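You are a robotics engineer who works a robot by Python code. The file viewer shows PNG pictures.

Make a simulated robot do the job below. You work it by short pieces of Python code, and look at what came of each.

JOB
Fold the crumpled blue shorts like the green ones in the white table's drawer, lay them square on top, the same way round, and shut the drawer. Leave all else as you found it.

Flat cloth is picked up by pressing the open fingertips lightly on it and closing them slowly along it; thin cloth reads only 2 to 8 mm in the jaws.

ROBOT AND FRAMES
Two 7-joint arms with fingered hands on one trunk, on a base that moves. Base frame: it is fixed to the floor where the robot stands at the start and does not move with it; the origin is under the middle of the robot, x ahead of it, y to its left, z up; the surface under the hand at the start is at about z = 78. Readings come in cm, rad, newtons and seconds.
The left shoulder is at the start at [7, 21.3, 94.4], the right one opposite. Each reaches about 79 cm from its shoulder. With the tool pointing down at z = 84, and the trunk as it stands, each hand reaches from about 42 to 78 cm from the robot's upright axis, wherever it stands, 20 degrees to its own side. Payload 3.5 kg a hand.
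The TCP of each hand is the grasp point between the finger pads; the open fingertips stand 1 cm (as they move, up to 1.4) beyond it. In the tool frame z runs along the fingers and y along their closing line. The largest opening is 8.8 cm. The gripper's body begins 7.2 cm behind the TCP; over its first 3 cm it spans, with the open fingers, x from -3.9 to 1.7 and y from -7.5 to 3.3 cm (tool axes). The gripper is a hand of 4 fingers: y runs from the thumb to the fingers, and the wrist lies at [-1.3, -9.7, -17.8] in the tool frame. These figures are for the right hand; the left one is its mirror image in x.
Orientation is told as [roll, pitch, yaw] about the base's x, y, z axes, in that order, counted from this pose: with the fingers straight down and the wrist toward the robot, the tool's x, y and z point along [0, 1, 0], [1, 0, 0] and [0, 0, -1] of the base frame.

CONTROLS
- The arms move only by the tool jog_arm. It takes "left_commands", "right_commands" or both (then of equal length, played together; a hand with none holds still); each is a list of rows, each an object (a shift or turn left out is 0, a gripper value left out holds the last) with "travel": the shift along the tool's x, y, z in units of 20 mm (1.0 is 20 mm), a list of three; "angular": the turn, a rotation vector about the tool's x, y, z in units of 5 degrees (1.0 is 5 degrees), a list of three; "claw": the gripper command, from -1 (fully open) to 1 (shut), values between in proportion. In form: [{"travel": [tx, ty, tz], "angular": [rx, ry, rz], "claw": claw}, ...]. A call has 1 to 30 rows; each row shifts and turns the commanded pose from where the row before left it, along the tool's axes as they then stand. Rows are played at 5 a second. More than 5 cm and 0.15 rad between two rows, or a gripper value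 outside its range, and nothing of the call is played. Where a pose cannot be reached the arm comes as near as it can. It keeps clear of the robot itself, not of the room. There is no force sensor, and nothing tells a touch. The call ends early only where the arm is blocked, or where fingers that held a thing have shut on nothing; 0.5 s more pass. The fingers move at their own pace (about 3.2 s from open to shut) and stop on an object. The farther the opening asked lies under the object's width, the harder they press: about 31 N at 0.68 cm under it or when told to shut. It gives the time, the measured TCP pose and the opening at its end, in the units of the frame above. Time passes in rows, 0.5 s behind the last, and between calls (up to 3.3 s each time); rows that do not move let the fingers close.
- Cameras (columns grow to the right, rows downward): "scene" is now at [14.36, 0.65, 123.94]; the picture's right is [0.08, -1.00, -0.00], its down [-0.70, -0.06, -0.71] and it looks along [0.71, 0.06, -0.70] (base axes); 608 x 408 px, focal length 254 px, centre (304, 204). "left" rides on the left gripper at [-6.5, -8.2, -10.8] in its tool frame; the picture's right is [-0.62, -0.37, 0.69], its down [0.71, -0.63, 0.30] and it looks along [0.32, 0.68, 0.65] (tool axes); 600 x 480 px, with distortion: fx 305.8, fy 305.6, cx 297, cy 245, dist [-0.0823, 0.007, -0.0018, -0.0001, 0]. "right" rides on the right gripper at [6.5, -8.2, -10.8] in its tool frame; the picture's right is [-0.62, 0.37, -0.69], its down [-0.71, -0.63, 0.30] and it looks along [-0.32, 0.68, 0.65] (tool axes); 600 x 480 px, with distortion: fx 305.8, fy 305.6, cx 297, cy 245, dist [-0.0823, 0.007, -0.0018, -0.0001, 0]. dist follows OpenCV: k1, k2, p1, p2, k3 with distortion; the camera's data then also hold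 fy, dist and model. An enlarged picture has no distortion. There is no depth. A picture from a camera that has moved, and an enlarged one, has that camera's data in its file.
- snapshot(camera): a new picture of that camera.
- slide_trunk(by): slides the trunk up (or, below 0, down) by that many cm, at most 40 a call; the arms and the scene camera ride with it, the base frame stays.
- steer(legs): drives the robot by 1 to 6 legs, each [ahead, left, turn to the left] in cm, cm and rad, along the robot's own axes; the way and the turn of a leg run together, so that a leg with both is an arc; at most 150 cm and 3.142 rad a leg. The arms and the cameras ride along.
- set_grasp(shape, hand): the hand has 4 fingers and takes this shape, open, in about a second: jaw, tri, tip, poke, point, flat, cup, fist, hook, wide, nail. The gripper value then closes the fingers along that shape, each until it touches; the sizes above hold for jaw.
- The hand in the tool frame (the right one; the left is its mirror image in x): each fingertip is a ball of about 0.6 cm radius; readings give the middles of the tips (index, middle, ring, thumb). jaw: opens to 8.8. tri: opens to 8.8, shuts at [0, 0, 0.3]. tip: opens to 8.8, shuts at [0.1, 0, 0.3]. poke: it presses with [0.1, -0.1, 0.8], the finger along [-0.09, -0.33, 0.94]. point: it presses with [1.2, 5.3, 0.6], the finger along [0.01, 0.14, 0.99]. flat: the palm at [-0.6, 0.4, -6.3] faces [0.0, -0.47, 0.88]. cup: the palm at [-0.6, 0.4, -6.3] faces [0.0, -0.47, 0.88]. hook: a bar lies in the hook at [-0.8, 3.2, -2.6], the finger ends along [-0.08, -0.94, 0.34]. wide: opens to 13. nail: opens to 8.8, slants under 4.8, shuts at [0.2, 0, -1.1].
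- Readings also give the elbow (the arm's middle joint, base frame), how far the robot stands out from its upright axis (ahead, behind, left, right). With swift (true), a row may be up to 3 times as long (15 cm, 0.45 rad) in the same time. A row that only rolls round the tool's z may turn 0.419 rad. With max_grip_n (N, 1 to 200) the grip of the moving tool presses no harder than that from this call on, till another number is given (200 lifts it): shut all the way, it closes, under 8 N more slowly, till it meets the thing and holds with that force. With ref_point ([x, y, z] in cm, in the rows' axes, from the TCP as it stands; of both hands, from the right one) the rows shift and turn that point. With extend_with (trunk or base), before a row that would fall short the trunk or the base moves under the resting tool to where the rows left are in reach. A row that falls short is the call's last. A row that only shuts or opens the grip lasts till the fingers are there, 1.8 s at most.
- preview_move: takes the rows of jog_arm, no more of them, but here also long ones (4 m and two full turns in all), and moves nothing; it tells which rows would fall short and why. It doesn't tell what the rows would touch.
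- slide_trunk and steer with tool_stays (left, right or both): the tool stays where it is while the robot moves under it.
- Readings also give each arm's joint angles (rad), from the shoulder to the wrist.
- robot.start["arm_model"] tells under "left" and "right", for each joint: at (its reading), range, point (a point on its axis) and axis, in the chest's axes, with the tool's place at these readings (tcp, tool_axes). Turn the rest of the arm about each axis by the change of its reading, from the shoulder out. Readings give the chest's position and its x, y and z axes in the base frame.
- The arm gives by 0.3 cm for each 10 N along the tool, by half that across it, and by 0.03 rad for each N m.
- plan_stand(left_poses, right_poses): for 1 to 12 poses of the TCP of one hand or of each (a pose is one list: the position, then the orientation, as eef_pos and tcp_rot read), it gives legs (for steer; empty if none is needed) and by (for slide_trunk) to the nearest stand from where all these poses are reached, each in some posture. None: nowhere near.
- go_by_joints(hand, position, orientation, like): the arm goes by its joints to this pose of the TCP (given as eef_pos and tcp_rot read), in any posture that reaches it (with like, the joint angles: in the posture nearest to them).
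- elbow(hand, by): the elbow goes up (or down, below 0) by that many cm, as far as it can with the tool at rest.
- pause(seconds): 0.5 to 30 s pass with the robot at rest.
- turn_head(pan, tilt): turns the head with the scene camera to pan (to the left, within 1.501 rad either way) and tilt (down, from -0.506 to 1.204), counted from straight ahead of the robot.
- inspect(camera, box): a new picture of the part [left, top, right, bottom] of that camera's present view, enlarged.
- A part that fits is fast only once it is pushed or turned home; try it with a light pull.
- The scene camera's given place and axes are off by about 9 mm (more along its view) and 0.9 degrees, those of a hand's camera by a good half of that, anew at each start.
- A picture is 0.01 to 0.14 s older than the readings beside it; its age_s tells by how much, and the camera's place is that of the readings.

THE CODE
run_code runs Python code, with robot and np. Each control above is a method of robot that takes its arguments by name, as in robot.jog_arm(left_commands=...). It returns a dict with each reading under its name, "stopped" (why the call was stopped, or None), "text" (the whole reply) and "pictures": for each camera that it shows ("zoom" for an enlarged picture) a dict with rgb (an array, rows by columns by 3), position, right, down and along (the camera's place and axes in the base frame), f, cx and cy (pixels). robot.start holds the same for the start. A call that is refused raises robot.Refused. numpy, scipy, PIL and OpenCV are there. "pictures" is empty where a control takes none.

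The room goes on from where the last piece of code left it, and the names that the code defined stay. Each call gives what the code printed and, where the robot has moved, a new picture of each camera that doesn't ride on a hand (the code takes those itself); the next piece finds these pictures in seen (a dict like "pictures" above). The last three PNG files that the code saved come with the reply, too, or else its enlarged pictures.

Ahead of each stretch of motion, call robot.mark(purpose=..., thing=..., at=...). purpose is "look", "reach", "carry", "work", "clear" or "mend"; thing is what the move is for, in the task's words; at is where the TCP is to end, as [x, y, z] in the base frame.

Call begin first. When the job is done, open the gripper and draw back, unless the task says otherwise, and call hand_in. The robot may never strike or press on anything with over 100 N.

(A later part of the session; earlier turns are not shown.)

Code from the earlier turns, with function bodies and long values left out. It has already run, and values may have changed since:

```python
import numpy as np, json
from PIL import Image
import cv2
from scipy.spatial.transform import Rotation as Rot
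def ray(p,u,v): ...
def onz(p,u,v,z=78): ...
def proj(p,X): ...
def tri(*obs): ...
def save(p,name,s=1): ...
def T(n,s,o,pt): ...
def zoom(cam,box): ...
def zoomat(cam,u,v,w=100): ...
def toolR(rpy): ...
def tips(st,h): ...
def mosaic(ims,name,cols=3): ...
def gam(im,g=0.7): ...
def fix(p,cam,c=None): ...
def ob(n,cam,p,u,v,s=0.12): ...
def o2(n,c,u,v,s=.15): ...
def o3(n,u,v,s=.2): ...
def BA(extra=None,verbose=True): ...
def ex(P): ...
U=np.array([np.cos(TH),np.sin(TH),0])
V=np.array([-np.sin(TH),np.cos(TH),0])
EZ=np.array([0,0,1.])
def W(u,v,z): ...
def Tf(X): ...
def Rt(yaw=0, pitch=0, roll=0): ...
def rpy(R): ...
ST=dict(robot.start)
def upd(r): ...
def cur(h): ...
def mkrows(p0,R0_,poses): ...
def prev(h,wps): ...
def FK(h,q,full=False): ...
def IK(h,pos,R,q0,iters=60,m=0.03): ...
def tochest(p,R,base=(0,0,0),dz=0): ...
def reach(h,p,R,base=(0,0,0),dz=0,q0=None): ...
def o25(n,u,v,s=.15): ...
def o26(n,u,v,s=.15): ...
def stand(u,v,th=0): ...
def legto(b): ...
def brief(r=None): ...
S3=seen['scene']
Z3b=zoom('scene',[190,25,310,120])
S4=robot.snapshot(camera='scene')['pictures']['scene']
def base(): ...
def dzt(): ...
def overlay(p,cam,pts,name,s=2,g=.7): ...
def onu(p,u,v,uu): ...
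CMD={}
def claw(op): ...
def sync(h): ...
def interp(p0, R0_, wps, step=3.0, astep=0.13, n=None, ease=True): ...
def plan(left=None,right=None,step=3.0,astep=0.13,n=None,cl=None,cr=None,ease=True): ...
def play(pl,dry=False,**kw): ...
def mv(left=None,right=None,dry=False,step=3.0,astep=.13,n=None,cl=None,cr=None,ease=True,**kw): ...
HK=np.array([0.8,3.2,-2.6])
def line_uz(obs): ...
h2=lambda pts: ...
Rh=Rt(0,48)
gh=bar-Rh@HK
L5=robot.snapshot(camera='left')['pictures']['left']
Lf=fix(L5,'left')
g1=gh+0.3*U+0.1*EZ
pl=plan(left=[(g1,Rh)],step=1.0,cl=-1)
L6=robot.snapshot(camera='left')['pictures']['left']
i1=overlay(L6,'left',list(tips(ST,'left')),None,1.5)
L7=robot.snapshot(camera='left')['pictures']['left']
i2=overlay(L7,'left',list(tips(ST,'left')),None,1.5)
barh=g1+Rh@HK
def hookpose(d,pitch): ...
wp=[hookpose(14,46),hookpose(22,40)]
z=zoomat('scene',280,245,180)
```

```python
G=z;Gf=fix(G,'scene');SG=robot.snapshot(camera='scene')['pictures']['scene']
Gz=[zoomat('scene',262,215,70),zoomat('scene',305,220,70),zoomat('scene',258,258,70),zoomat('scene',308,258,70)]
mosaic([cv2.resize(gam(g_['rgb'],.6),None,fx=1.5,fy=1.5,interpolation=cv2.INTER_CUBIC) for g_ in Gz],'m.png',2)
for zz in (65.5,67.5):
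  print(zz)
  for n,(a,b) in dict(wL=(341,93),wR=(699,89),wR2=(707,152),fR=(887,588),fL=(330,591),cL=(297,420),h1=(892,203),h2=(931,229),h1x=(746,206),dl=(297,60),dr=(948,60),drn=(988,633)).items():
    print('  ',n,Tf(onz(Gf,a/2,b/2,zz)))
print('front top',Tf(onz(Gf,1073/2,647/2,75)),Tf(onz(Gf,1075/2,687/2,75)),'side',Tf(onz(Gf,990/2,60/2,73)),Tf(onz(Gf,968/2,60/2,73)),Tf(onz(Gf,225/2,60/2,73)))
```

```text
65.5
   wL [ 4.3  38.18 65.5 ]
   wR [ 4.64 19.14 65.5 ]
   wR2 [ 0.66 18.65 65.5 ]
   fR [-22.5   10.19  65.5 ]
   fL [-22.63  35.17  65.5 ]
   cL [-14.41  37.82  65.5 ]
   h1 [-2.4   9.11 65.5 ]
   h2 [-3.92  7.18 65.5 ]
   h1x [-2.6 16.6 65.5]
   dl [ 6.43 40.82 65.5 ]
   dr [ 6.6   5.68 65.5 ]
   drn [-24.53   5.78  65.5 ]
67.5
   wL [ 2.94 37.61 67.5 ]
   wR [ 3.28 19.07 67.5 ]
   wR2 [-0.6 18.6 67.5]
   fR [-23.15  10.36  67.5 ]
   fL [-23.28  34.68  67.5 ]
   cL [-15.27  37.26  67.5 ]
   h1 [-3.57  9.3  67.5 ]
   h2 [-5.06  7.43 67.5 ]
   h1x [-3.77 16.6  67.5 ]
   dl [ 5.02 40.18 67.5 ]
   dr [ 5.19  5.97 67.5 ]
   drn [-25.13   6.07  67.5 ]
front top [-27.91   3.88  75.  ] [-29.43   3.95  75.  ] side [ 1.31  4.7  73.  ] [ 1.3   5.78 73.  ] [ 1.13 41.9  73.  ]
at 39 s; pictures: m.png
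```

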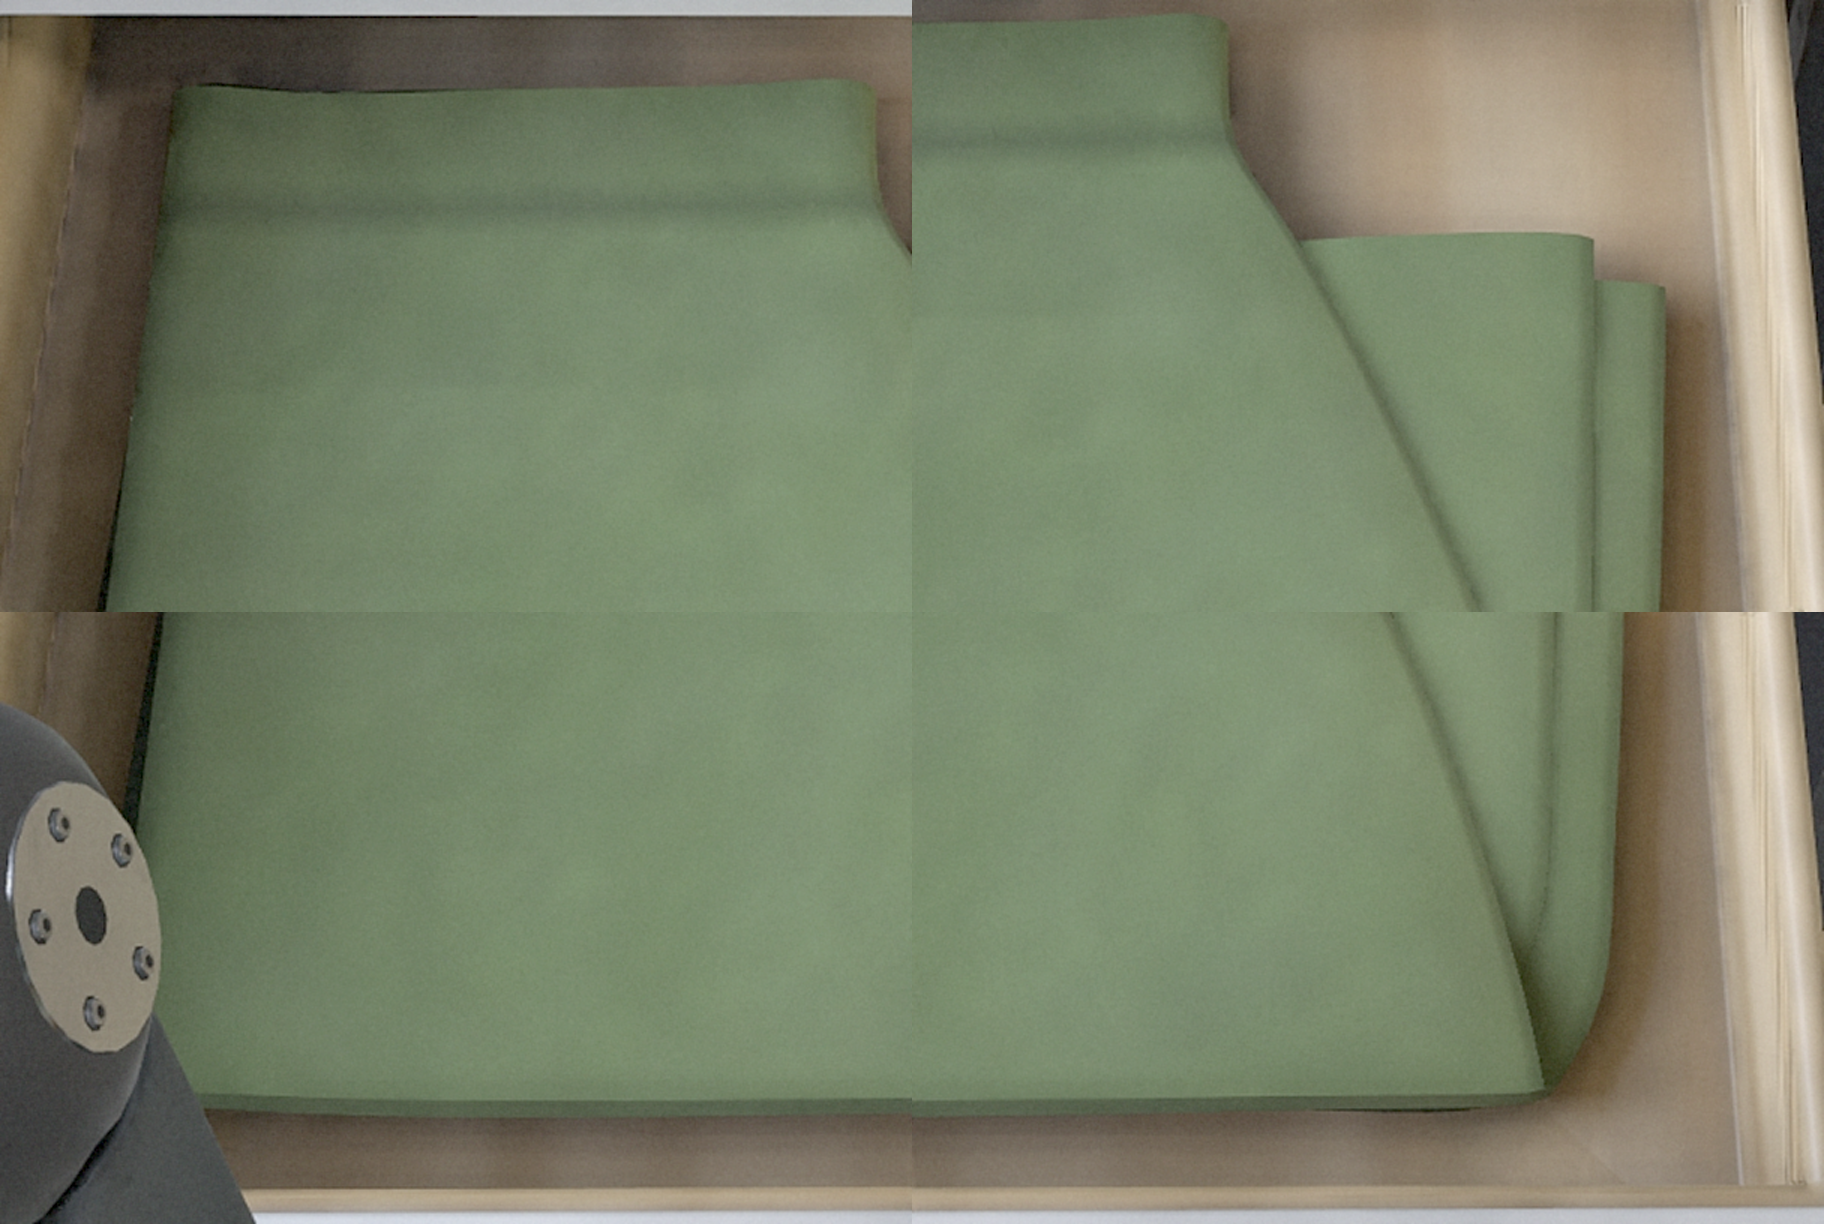

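```python
R1=robot.snapshot(camera='right')['pictures']['right'];_=overlay(R1,'right',[],'r.png')
# stereo from the two drawer positions (same head pose)
z22=zoomat('scene',280,235,180);z22f=fix(z22,'scene')
f22=Tf(onz(z22f,1060/2,614/2,75));f27=Tf(onz(Gf,1075/2,687/2,75));dd=f22[0]-f27[0];print(f22,f27,dd)
z22s=dict(z22f);z22s['position']=z22f['position']-dd*U
for n,a,b in (('h1',(888,181),(892,203)),('h2',(923,204),(931,229)),('fR',(882,538),(887,588)),('hbR',(743,672),(743,735)),('botR',(1020,701),(1031,757))):
    X,e=tri((z22s,a[0]/2,a[1]/2),(Gf,b[0]/2,b[1]/2));print(n,Tf(X),np.round(e,2))
```

```text
[-23.89   4.    75.  ] [-29.43   3.95  75.  ] 5.540828928727876
h1 [-2.18  9.06 65.14] [0.01 0.01]
h2 [-4.47  7.36 66.45] [0.06 0.06]
fR [-22.74  10.26  66.23] [0. 0.]
hbR [-29.35  16.66  67.3 ] [0.01 0.01]
botR [-29.06   3.79  62.04] [0.02 0.02]
at 39 s; pictures: r.png
```

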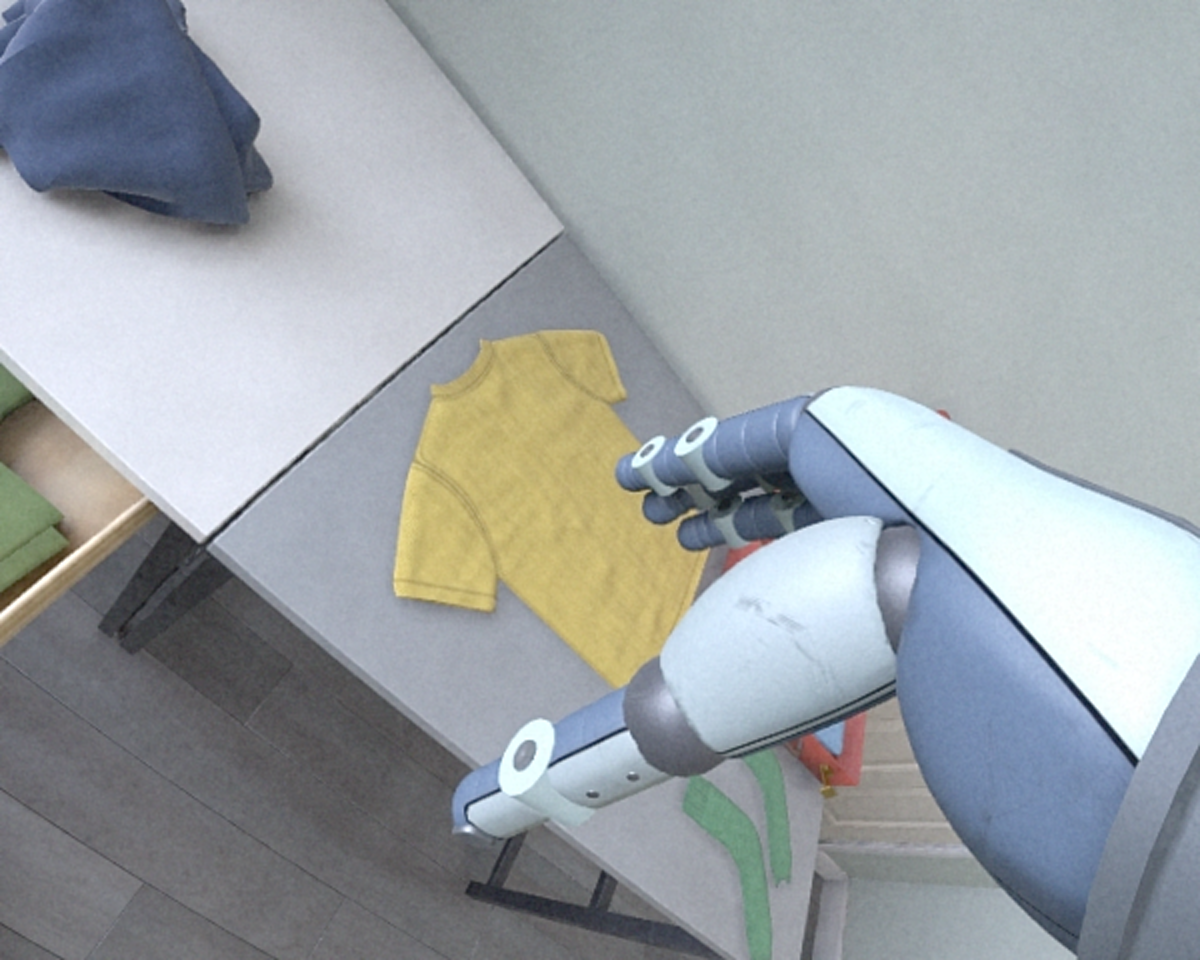

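```python
R1f=fix(R1,'right')
for n,a,b in (('h1',(892,203),(63,515)),('h2',(931,229),(70,543)),('wR2',(707,152),(35,398))):
    X,e=tri((Gf,a[0]/2,a[1]/2),(R1f,b[0]/2-.25,b[1]/2-.25));print(n,Tf(X),np.round(e,2))
robot.mark(purpose='work',thing='the drawer',at=list(hookpose(0,48)[0]))
mv(left=[hookpose(22,40),hookpose(14,46),hookpose(0.3,48)],step=2.0);brief()
e=(cur('left')[0]-CMD['left'][0]);print('err',e@U,e@V,e[2])
z=zoomat('scene',280,205,150);_=overlay(z,'scene',[],'z.png')
```

```text
h1 [-2.9   9.25 66.45] [0.07 0.07]
h2 [-4.05  7.25 65.77] [0.04 0.04]
wR2 [ 3.55 19.29 62.08] [0.83 0.83]
!! ["left joints allow a turn about the tool's z of: [0.698, -2.793]"]
left [-3.21 22.63 64.94] rot [ -1.2 -48.2  -0.4] open 0.0 q [ 1.03 -0.15  0.25  0.88 -0.01  1.35 -0.29]
right [ -9.84  -8.43 119.11] rot [0.1 0.4 0. ] open 8.78 q [ 2.73  0.7   0.94  1.69  1.25 -0.35 -0.65]
base [-60.04  16.66] 0.2 chest z 114.38 t 42.4 stopped None
err -0.2042992471196643 -0.06885664673546574 0.35780301806070725
at 42 s; pictures: scene, z.png
```

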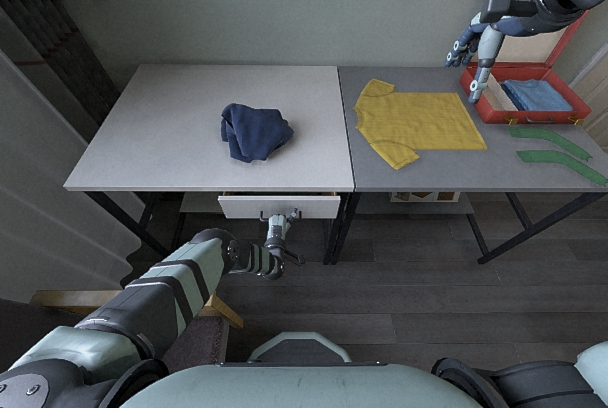

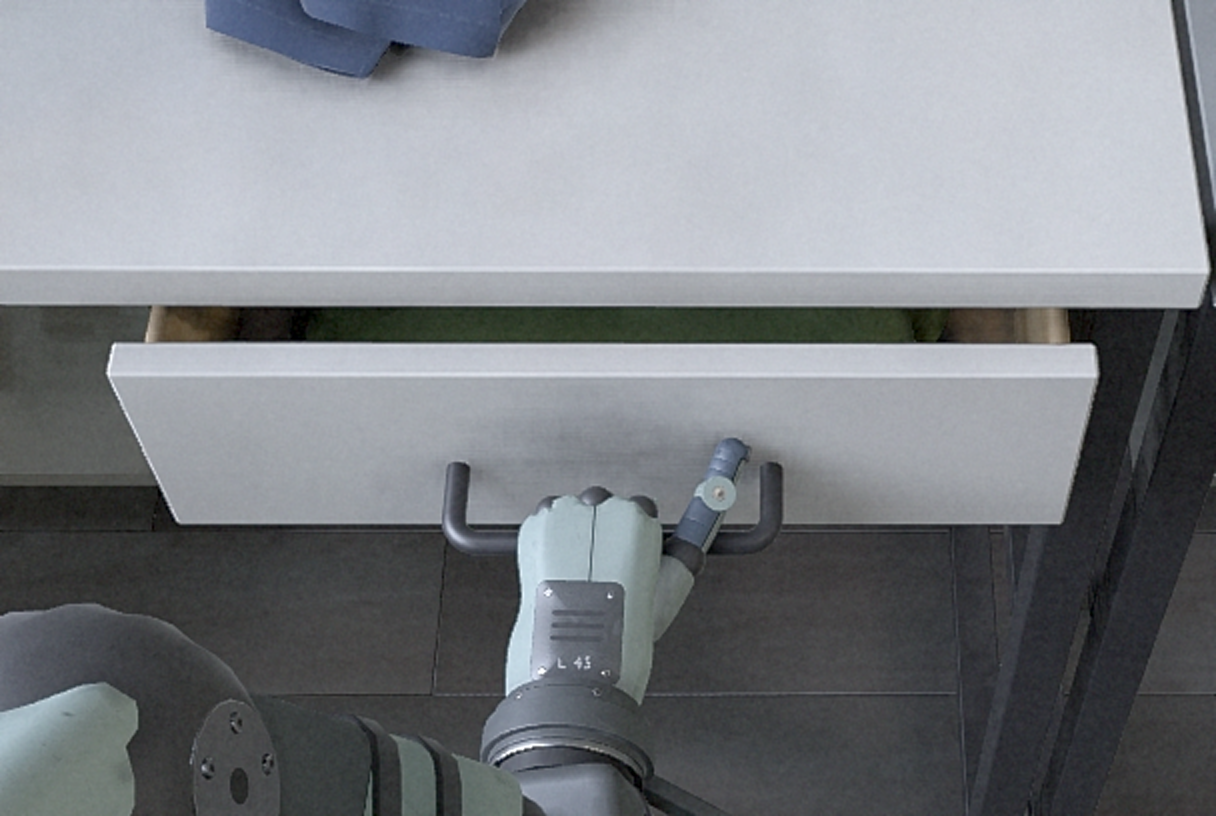

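```python
def play(pl,dry=False,**kw):
    n=len(next(iter(pl.values())));r=None
    if dry:
        idx=np.unique(np.linspace(0,n-1,min(n,30)).round().astype(int))
        t=robot.preview_move(**{h+'_commands':mkrows(*cur(h),[pl[h][i] for i in idx]) for h in pl})['text']
        return '\n'.join(l for l in t.split('\n') if 'fingertips at' not in l)
    for k in range(0,n,30):
        args={h+'_commands':mkrows(*CMD[h],pl[h][k:k+30]) for h in pl}
        r=upd(robot.jog_arm(**args,**kw))
        for h in pl: CMD[h]=pl[h][k:k+30][-1][:2]
        extra=[l for l in r['text'].split('\n') if 'joints allow' not in l and not any(l.startswith(x) for x in ('clock','left_','right_','trunk tr','robot x','stands','chest','head'))]
        if extra: print('!!',extra)
        err={h:cur(h)[0]-CMD[h][0] for h in pl}
        if r['stopped'] or any(np.linalg.norm(e)>1.5 for e in err.values()):
            print('STOP',r['stopped'],err)
            for h in pl: sync(h)
            break
    return r
p0,R0_=CMD['left']
robot.mark(purpose='clear',thing='the drawer handle',at=list(W(-16,48,102)))
play({'left':[(p0,R0_,-1),(p0,R0_,-1),(p0,R0_,-1)]});brief();print(Tf(tips(ST,'left')))
L8=robot.snapshot(camera='left')['pictures']['left'];_=overlay(L8,'left',list(tips(ST,'left')),'l.png',1.5)
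Sx=fix(seen['scene'],'scene')
print('chair foot',Tf(onz(fix(S4,'scene'),245,328,0)),Tf(tri((fix(S4,'scene'),218,295),(fix(S3,'scene'),193,270))[0]),'nose',Tf(tri((fix(S4,'scene'),313,333),(fix(S3,'scene'),316,325))[0]))
```

```text
left [-3.27 22.51 64.55] rot [ -0.3 -48.3   0.2] open 3.99 q [ 1.01 -0.16  0.28  0.85  0.01  1.35 -0.31]
right [ -9.74  -8.47 119.11] rot [0.1 0.5 0. ] open 8.78 q [ 2.73  0.7   0.94  1.69  1.25 -0.35 -0.65]
base [-60.04  16.66] 0.2 chest z 114.37 t 44.1 stopped None
[[-2.5  21.84 67.61]
 [-1.42 23.28 67.84]
 [-2.42 24.82 67.35]
 [-3.05 18.5  69.87]]
chair foot [-29.94  45.23   0.  ] [-26.49  44.23  57.27] nose [-34.33  10.78  19.06]
at 44 s; pictures: scene, l.png
```

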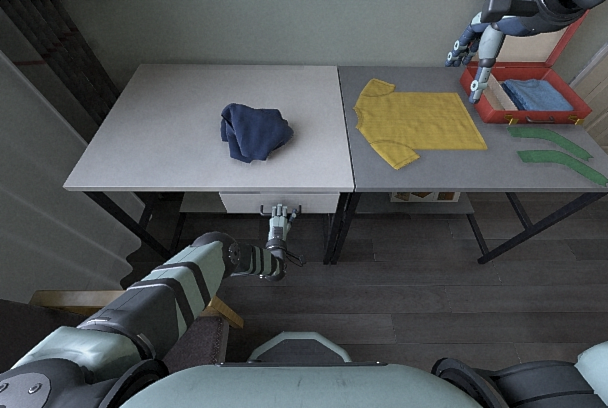

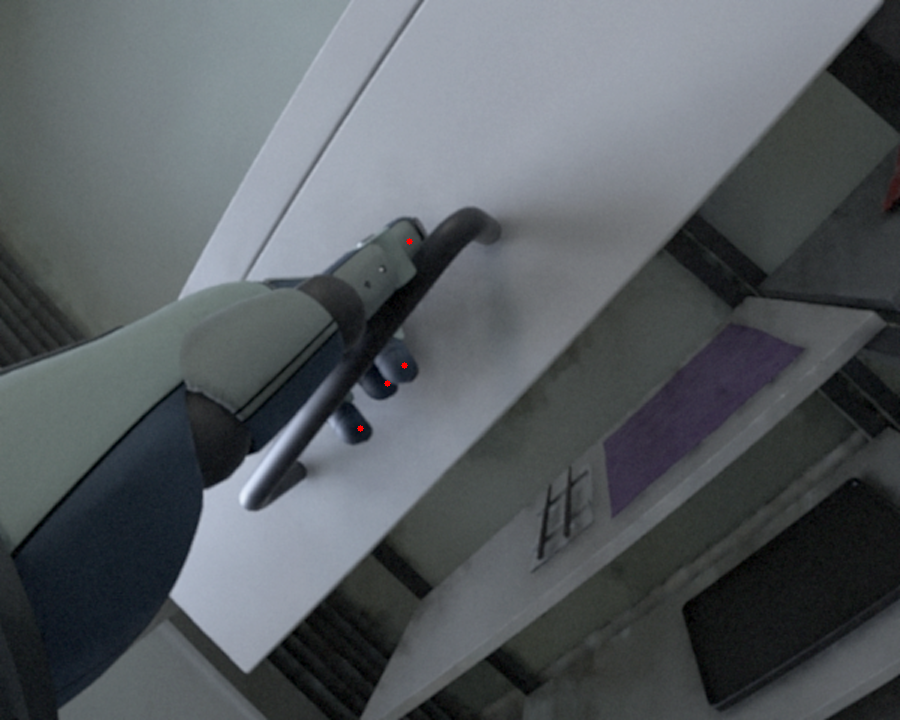

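```python
wp=[(p0+3.5*EZ-0.2*U,R0_),(p0+7*EZ-4*U,R0_),(W(-12,34,86),Rt(-5,25)),(W(-10,48,100),Rt(-10,5))]
t=mv(left=wp,dry=True);print(t)
if 'every row' in t:
    mv(left=wp,step=3.2);brief()
    robot.mark(purpose='reach',thing='the blue shorts',at=list(W(15,48,100)))
    upd(robot.set_grasp(shape='jaw',hand='left'))
    upd(robot.steer(legs=[legto(stand(-36,17))]));sync('left');sync('right');brief();print(ST['text'][-400:])
```

```text
every row is in reach
left [-9.92 47.93 99.9 ] rot [-0.2 -5.1 -9.9] open 3.99 q [ 2.53 -0.06 -0.7   2.05 -0.82  0.1  -0.39]
right [ -9.68  -8.36 119.11] rot [0.1 0.5 0. ] open 8.78 q [ 2.73  0.7   0.94  1.7   1.25 -0.35 -0.64]
base [-60.04  16.66] 0.2 chest z 114.4 t 48.5 stopped None
left [14.9  48.6  99.76] rot [-0.2 -5.  -9.6] open 8.8 q [ 2.54 -0.06 -0.7   2.06 -0.82  0.1  -0.4 ]
right [ 15.5   -7.68 119.03] rot [0.1 0.6 0.3] open 8.78 q [ 2.74  0.71  0.94  1.71  1.25 -0.35 -0.64]
base [-35.62  17.02] 0.3 chest z 114.38 t 51.6 stopped None
.97, 0.08]]
right_joint angles: [2.74, 0.707, 0.942, 1.705, 1.255, -0.354, -0.641]
right_elbow: [28.4, -49.9, 135.79]
trunk travel left (down, up): [-70.7, 13.3]
robot x, y, heading: [15.03, -9.25, -0.124]
stands out: [57.0, 26.0, 41.0, 46.0]
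chest position: [16.08, -9.33, 114.38]
chest axes: [[0.9925, -0.1223, -0.0062], [0.1223, 0.9925, -0.0003], [0.0062, -0.0004, 1.0]]
head pan, tilt: [0.0, 1.0]
at 52 s; pictures: scene
```

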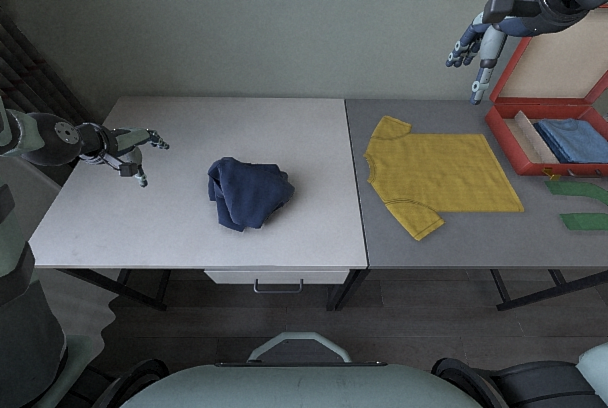

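```python
S6=seen['scene'];S6f=fix(S6,'scene')
for n,(a,b) in dict(fr=(367,266),br=(344,99),bl=(120,97)).items():
    zc=zoomat('scene',a,b,60);globals()['zc_'+n]=zc
mosaic([gam(globals()['zc_'+n]['rgb']) for n in('fr','br','bl')],'m.png',3)
Hs=zoomat('scene',250,194,125);_=overlay(Hs,'scene',[],'z.png',2.5,.55)
c=W(22,31,82);ims=[]
HZ={}
for cam in('left','right'):
    p_=robot.snapshot(camera=cam)['pictures'][cam];uv=proj(fix(p_,cam),c)[0];print(uv)
    HZ[cam]=zoomat(cam,uv[0],uv[1],300 if cam=='left' else 220);ims.append(overlay(HZ[cam],cam,[],None,1.5,.55))
mosaic(ims,'h.png',2)
```

```text
[513.69 153.9 ]
[-88.44 101.13]
at 52 s; pictures: m.png, z.png, h.png
```

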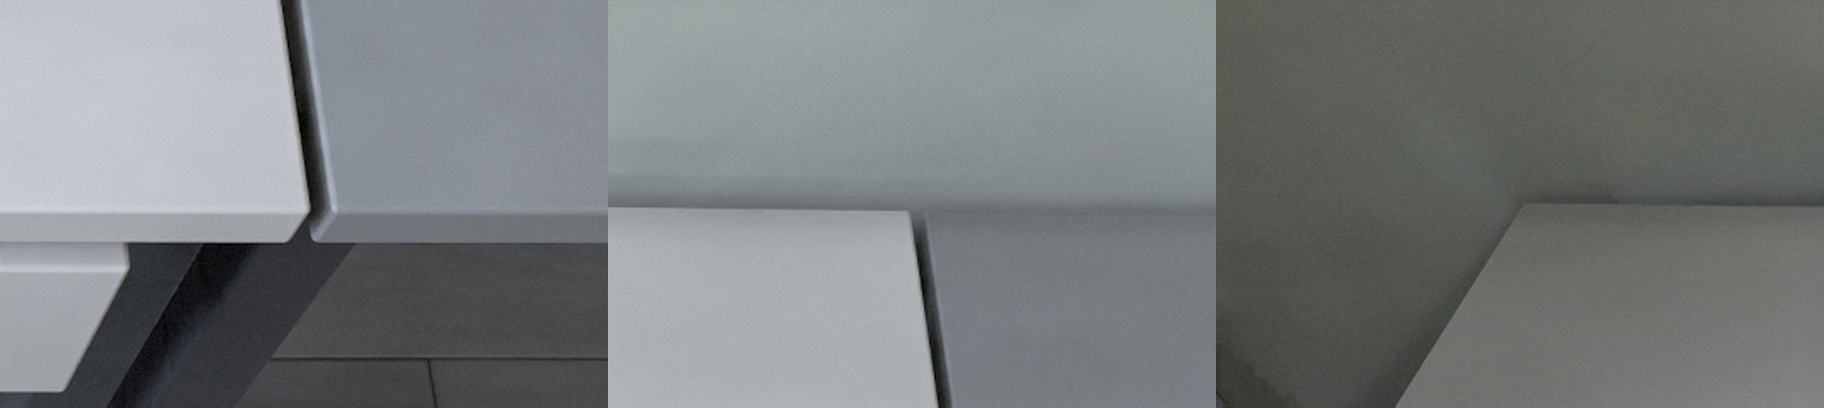

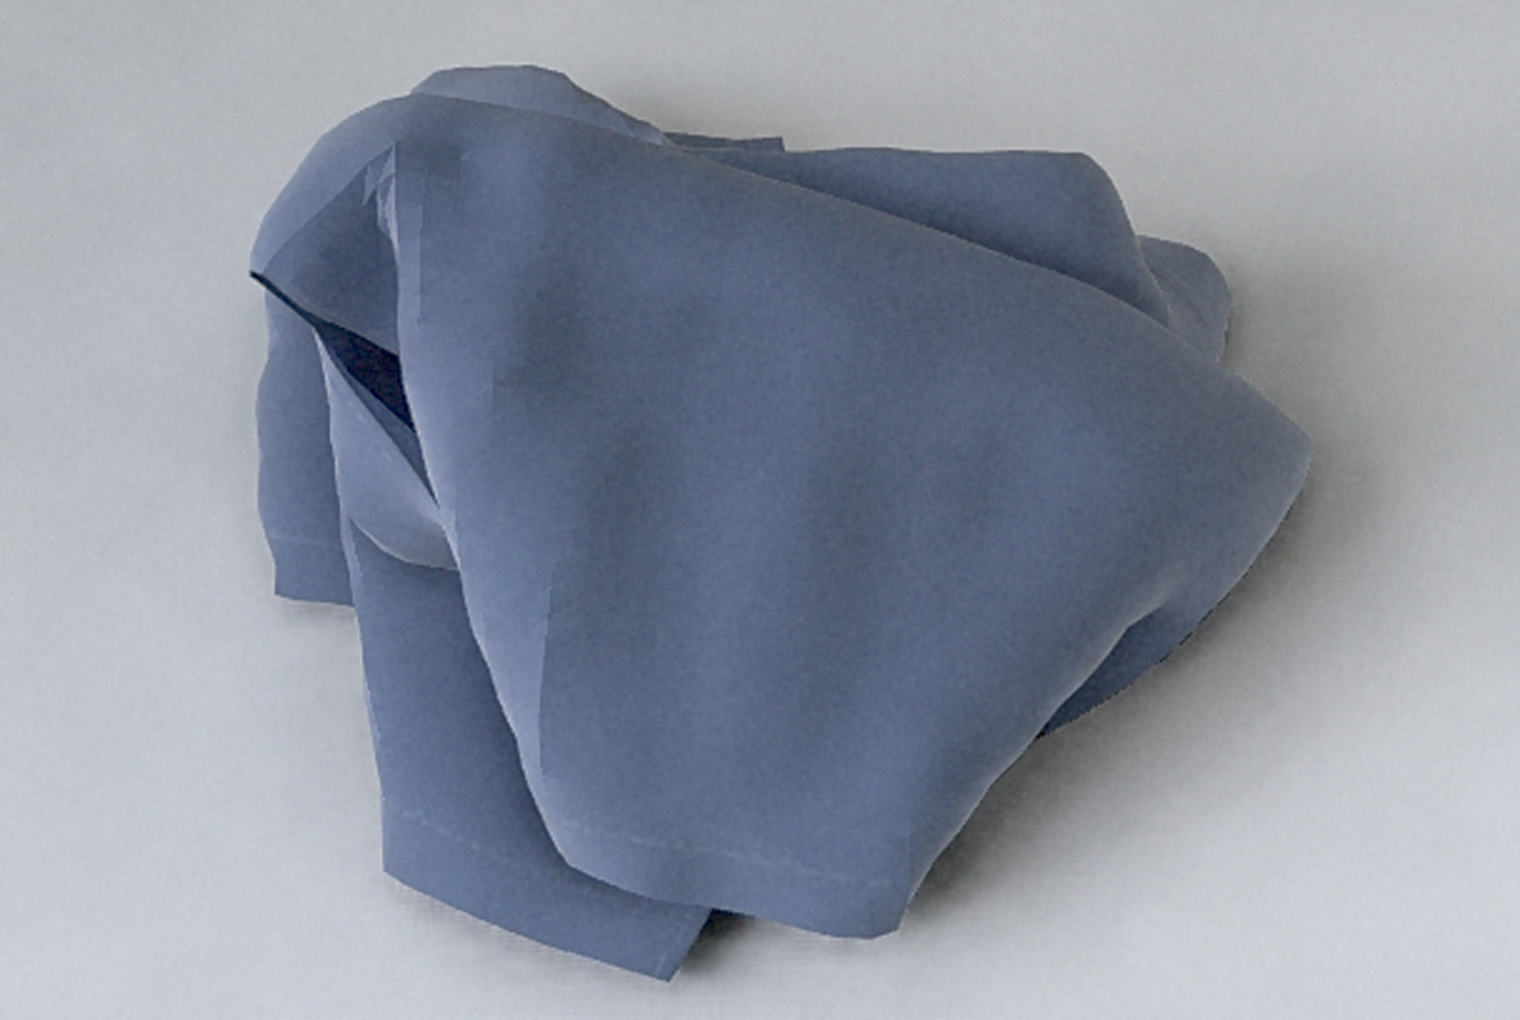

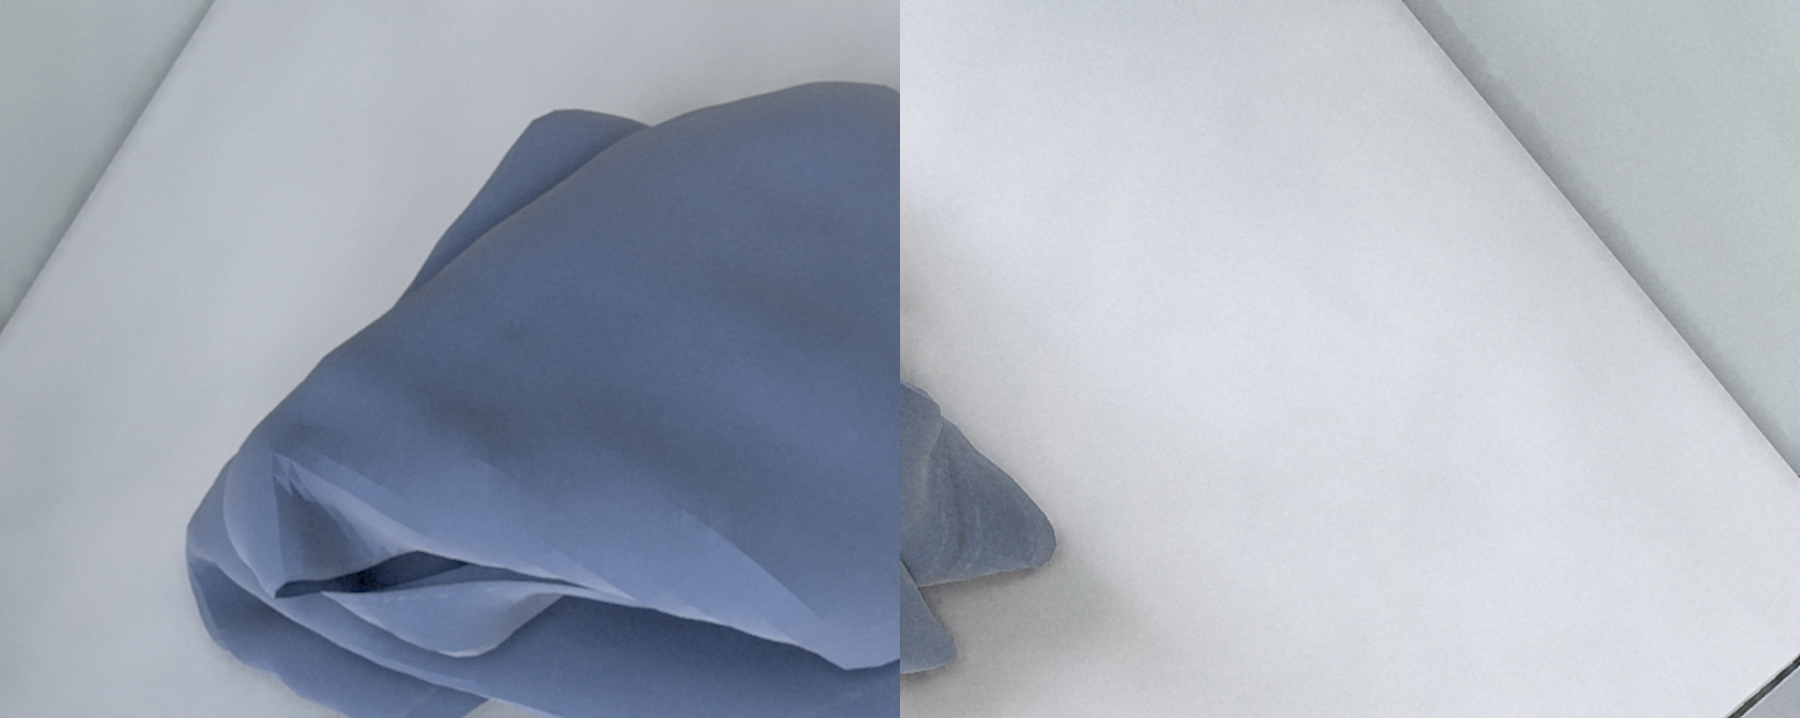

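```python
def enh(im,lo=1,hi=97):
    g=cv2.GaussianBlur(im,(0,0),0.9).astype(float);b=g.sum(2)
    m=(g[...,2]>g[...,0]*1.25)
    if m.sum()<100: m=b>-1
    a,c=np.percentile(b[m],[lo,hi]);y=np.clip((b-a*.8)/(c*1.15-a*.8),0,1)**.8
    return (np.dstack([y,y,y])*255).astype(np.uint8)
def up(im,s): return cv2.resize(im,None,fx=s,fy=s,interpolation=cv2.INTER_CUBIC)
Lp=robot.snapshot(camera='left')['pictures']['left'];_=overlay(Lp,'left',[],'l.png',2,.55)
a=zoomat('left',440,230,130);b=zoomat('left',520,250,160)
mosaic([up(enh(a['rgb']),1.5),up(enh(b['rgb']),1.5)],'h.png',2)
Image.fromarray(up(enh(Hs['rgb']),2.5)).save('z.png')
print(Tf(onz(fix(zc_fr,'scene'),307,210,77.75)),Tf(onz(fix(zc_br,'scene'),910-608,211,77.75)),Tf(onz(fix(zc_bl,'scene'),1525-1216,204,77.75)))
```

```text
[-0.01 -0.07 77.75] [69.65  0.17 77.75] [69.42 89.99 77.75]
at 52 s; pictures: l.png, h.png, z.png
```

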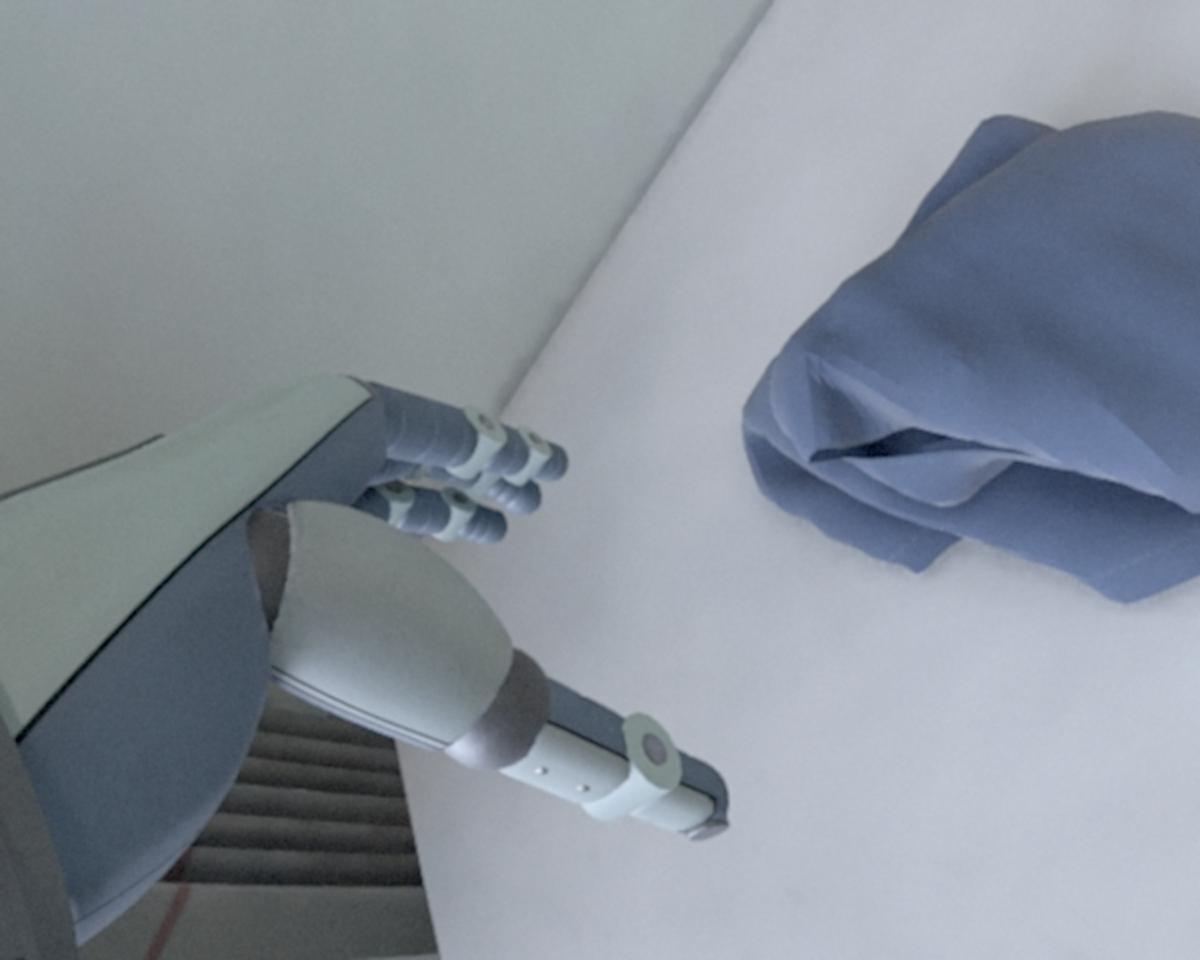

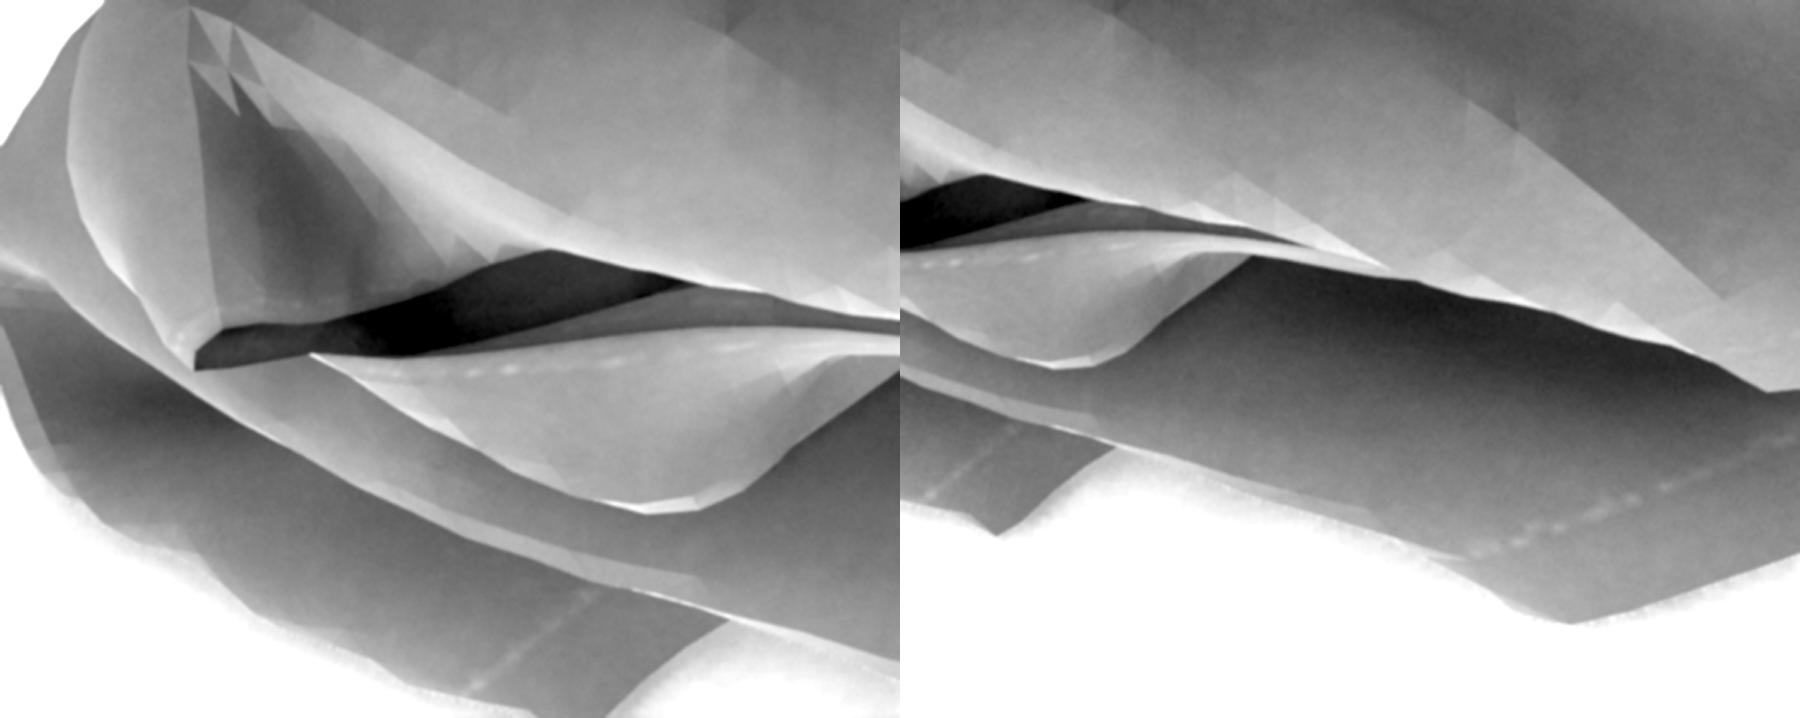

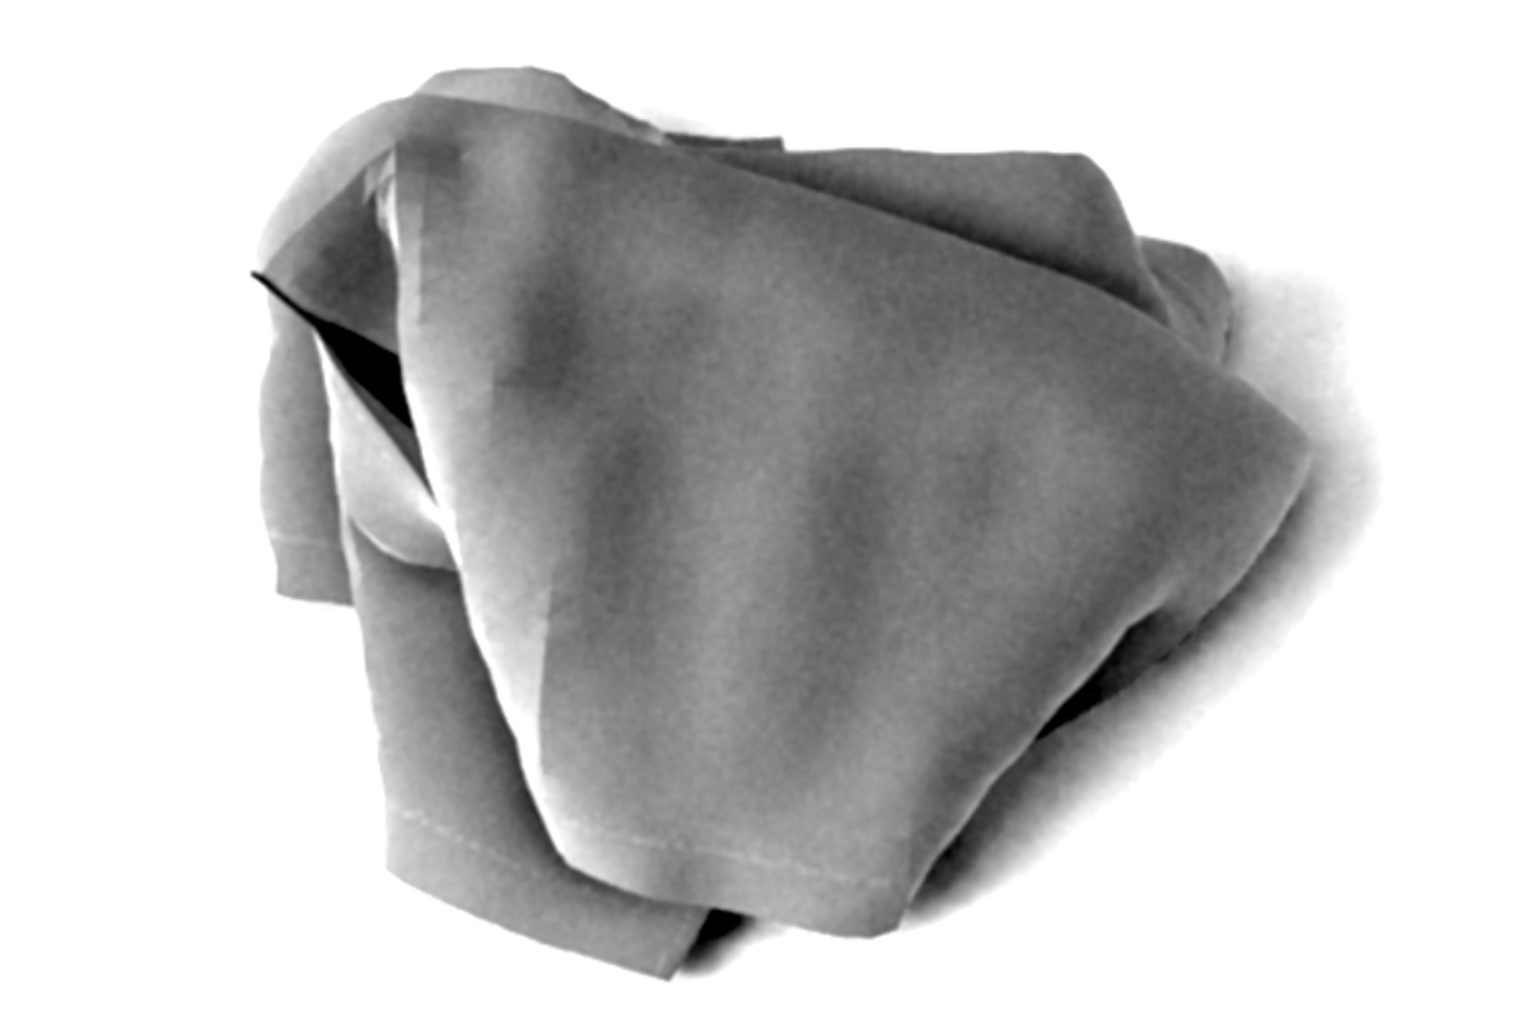

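```python
Hf=fix(Hs,'scene');Lf=fix(Lp,'left')
PT={}
for n,a,b in (('A',(251,273),(811,461)),('B',(315,327),(846,457)),('pinch',(397,143),(810,354)),('ha',(276,595),(919,572)),('hb',(385,868),(1125,602)),('hc',(570,865),(1196,513)),('bulge',(385,550),(950,505)),('farR',(1085,155),(990,118)),('Aedge',(399,356),(915,428))):
    X,e=tri((Hf,a[0]/2.5-.3,a[1]/2.5-.3),(Lf,b[0]/2-.25,b[1]/2-.25));PT[n]=X;print(n,Tf(X),np.round(e,2))
Zb=fix(Z3b,'scene')
for n,a,b in (('A',(251,273),(704-608,110)),('pinch',(397,143),(758-608,62)),('ha',(276,595),(716-608,271)),('hb',(385,868),(755-608,343)),('hc',(570,865),(818-608,331)),('hd',(896,932),(945-608,360)),('he',(670,981),(858-608,373)),('tipR',(1310,440),(1096-608,228)),('farR',(1085,155),(1006-608,94))):
    X,e=tri((Hf,a[0]/2.5-.3,a[1]/2.5-.3),(Zb,*b));print(n,Tf(X),np.round(e,2))
```

```text
A [22.16 42.64 87.4 ] [0.16 0.16]
B [21.89 41.59 85.89] [0.2 0.2]
pinch [23.82 39.07 89.82] [0.1 0.1]
ha [19.17 43.86 79.03] [0.28 0.28]
hb [11.81 39.92 78.86] [0.26 0.26]
hc [11.82 35.63 79.19] [0.32 0.32]
bulge [18.92 40.59 81.42] [0.29 0.29]
farR [27.   24.44 86.12] [0.14 0.14]
Aedge [19.94 39.15 86.76] [0.18 0.18]
A [22.28 42.71 87.01] [0.07 0.07]
pinch [24.75 39.45 88.62] [0.08 0.08]
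ha [19.36 44.14 78.28] [0.09 0.09]
hb [11.89 40.17 78.26] [0.08 0.08]
hc [11.28 35.69 79.57] [0.07 0.07]
hd [10.3  28.22 78.33] [0.12 0.12]
he [ 9.04 33.3  78.28] [0.02 0.02]
tipR [23.95 19.1  78.77] [0.07 0.07]
farR [27.04 24.58 85.85] [0.13 0.13]
at 52 s; pictures: none, as the robot has not moved
```

```python
gR=W(13.3,39.0,78.7);RgR=Rt(35,0)
wr=[(W(13,18,102),Rt(20,3)),(gR+6.5*EZ,RgR)]
wl=[(W(16,57,94),Rt(-30,0))]
pl=plan(left=wl,right=wr,step=3.6,cr=claw(4.6))
t=play(pl,dry=True);print(t)
if 'every row' in t:
    robot.mark(purpose='reach',thing='a waist corner of the blue shorts',at=list(gR))
    play(pl);brief();print(np.array(ST['right_fingertips']));print(Tf(tips(ST,'right')))
    Rp=robot.snapshot(camera='right')['pictures']['right'];Lp=robot.snapshot(camera='left')['pictures']['left']
    pts=[W(11.9,40.15,78.27),W(9.05,33.3,78.28),W(11.3,35.7,79.57),W(19.35,44.1,78.28)]
    mosaic([overlay(Lp,'left',pts+list(tips(ST,'right')),None,1.5,.6),overlay(Rp,'right',pts,None,1.5,.6)],'h.png',2)
```

```text
every row is in reach
left [15.91 56.97 94.13] rot [ -0.1  -0.4 -30. ] open 8.8 q [ 2.28  0.31 -0.74  1.58 -1.01 -0.2  -0.71]
right [13.15 39.04 85.2 ] rot [-0.1  0.1 35.2] open 4.58 q [ 1.75 -0.39  1.09  1.17  0.78  0.2  -0.55]
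base [-35.62  17.02] 0.3 chest z 114.39 t 56.3 stopped None
[[ 0.49  2.87  0.36]
 [-0.84  2.94  0.27]
 [-2.24  2.97 -0.06]
 [ 0.09 -2.98  0.35]]
[[15.21 41.09 84.83]
 [16.04 40.05 84.93]
 [16.87 38.92 85.26]
 [10.67 37.39 84.86]]
at 56 s; pictures: scene, h.png
```

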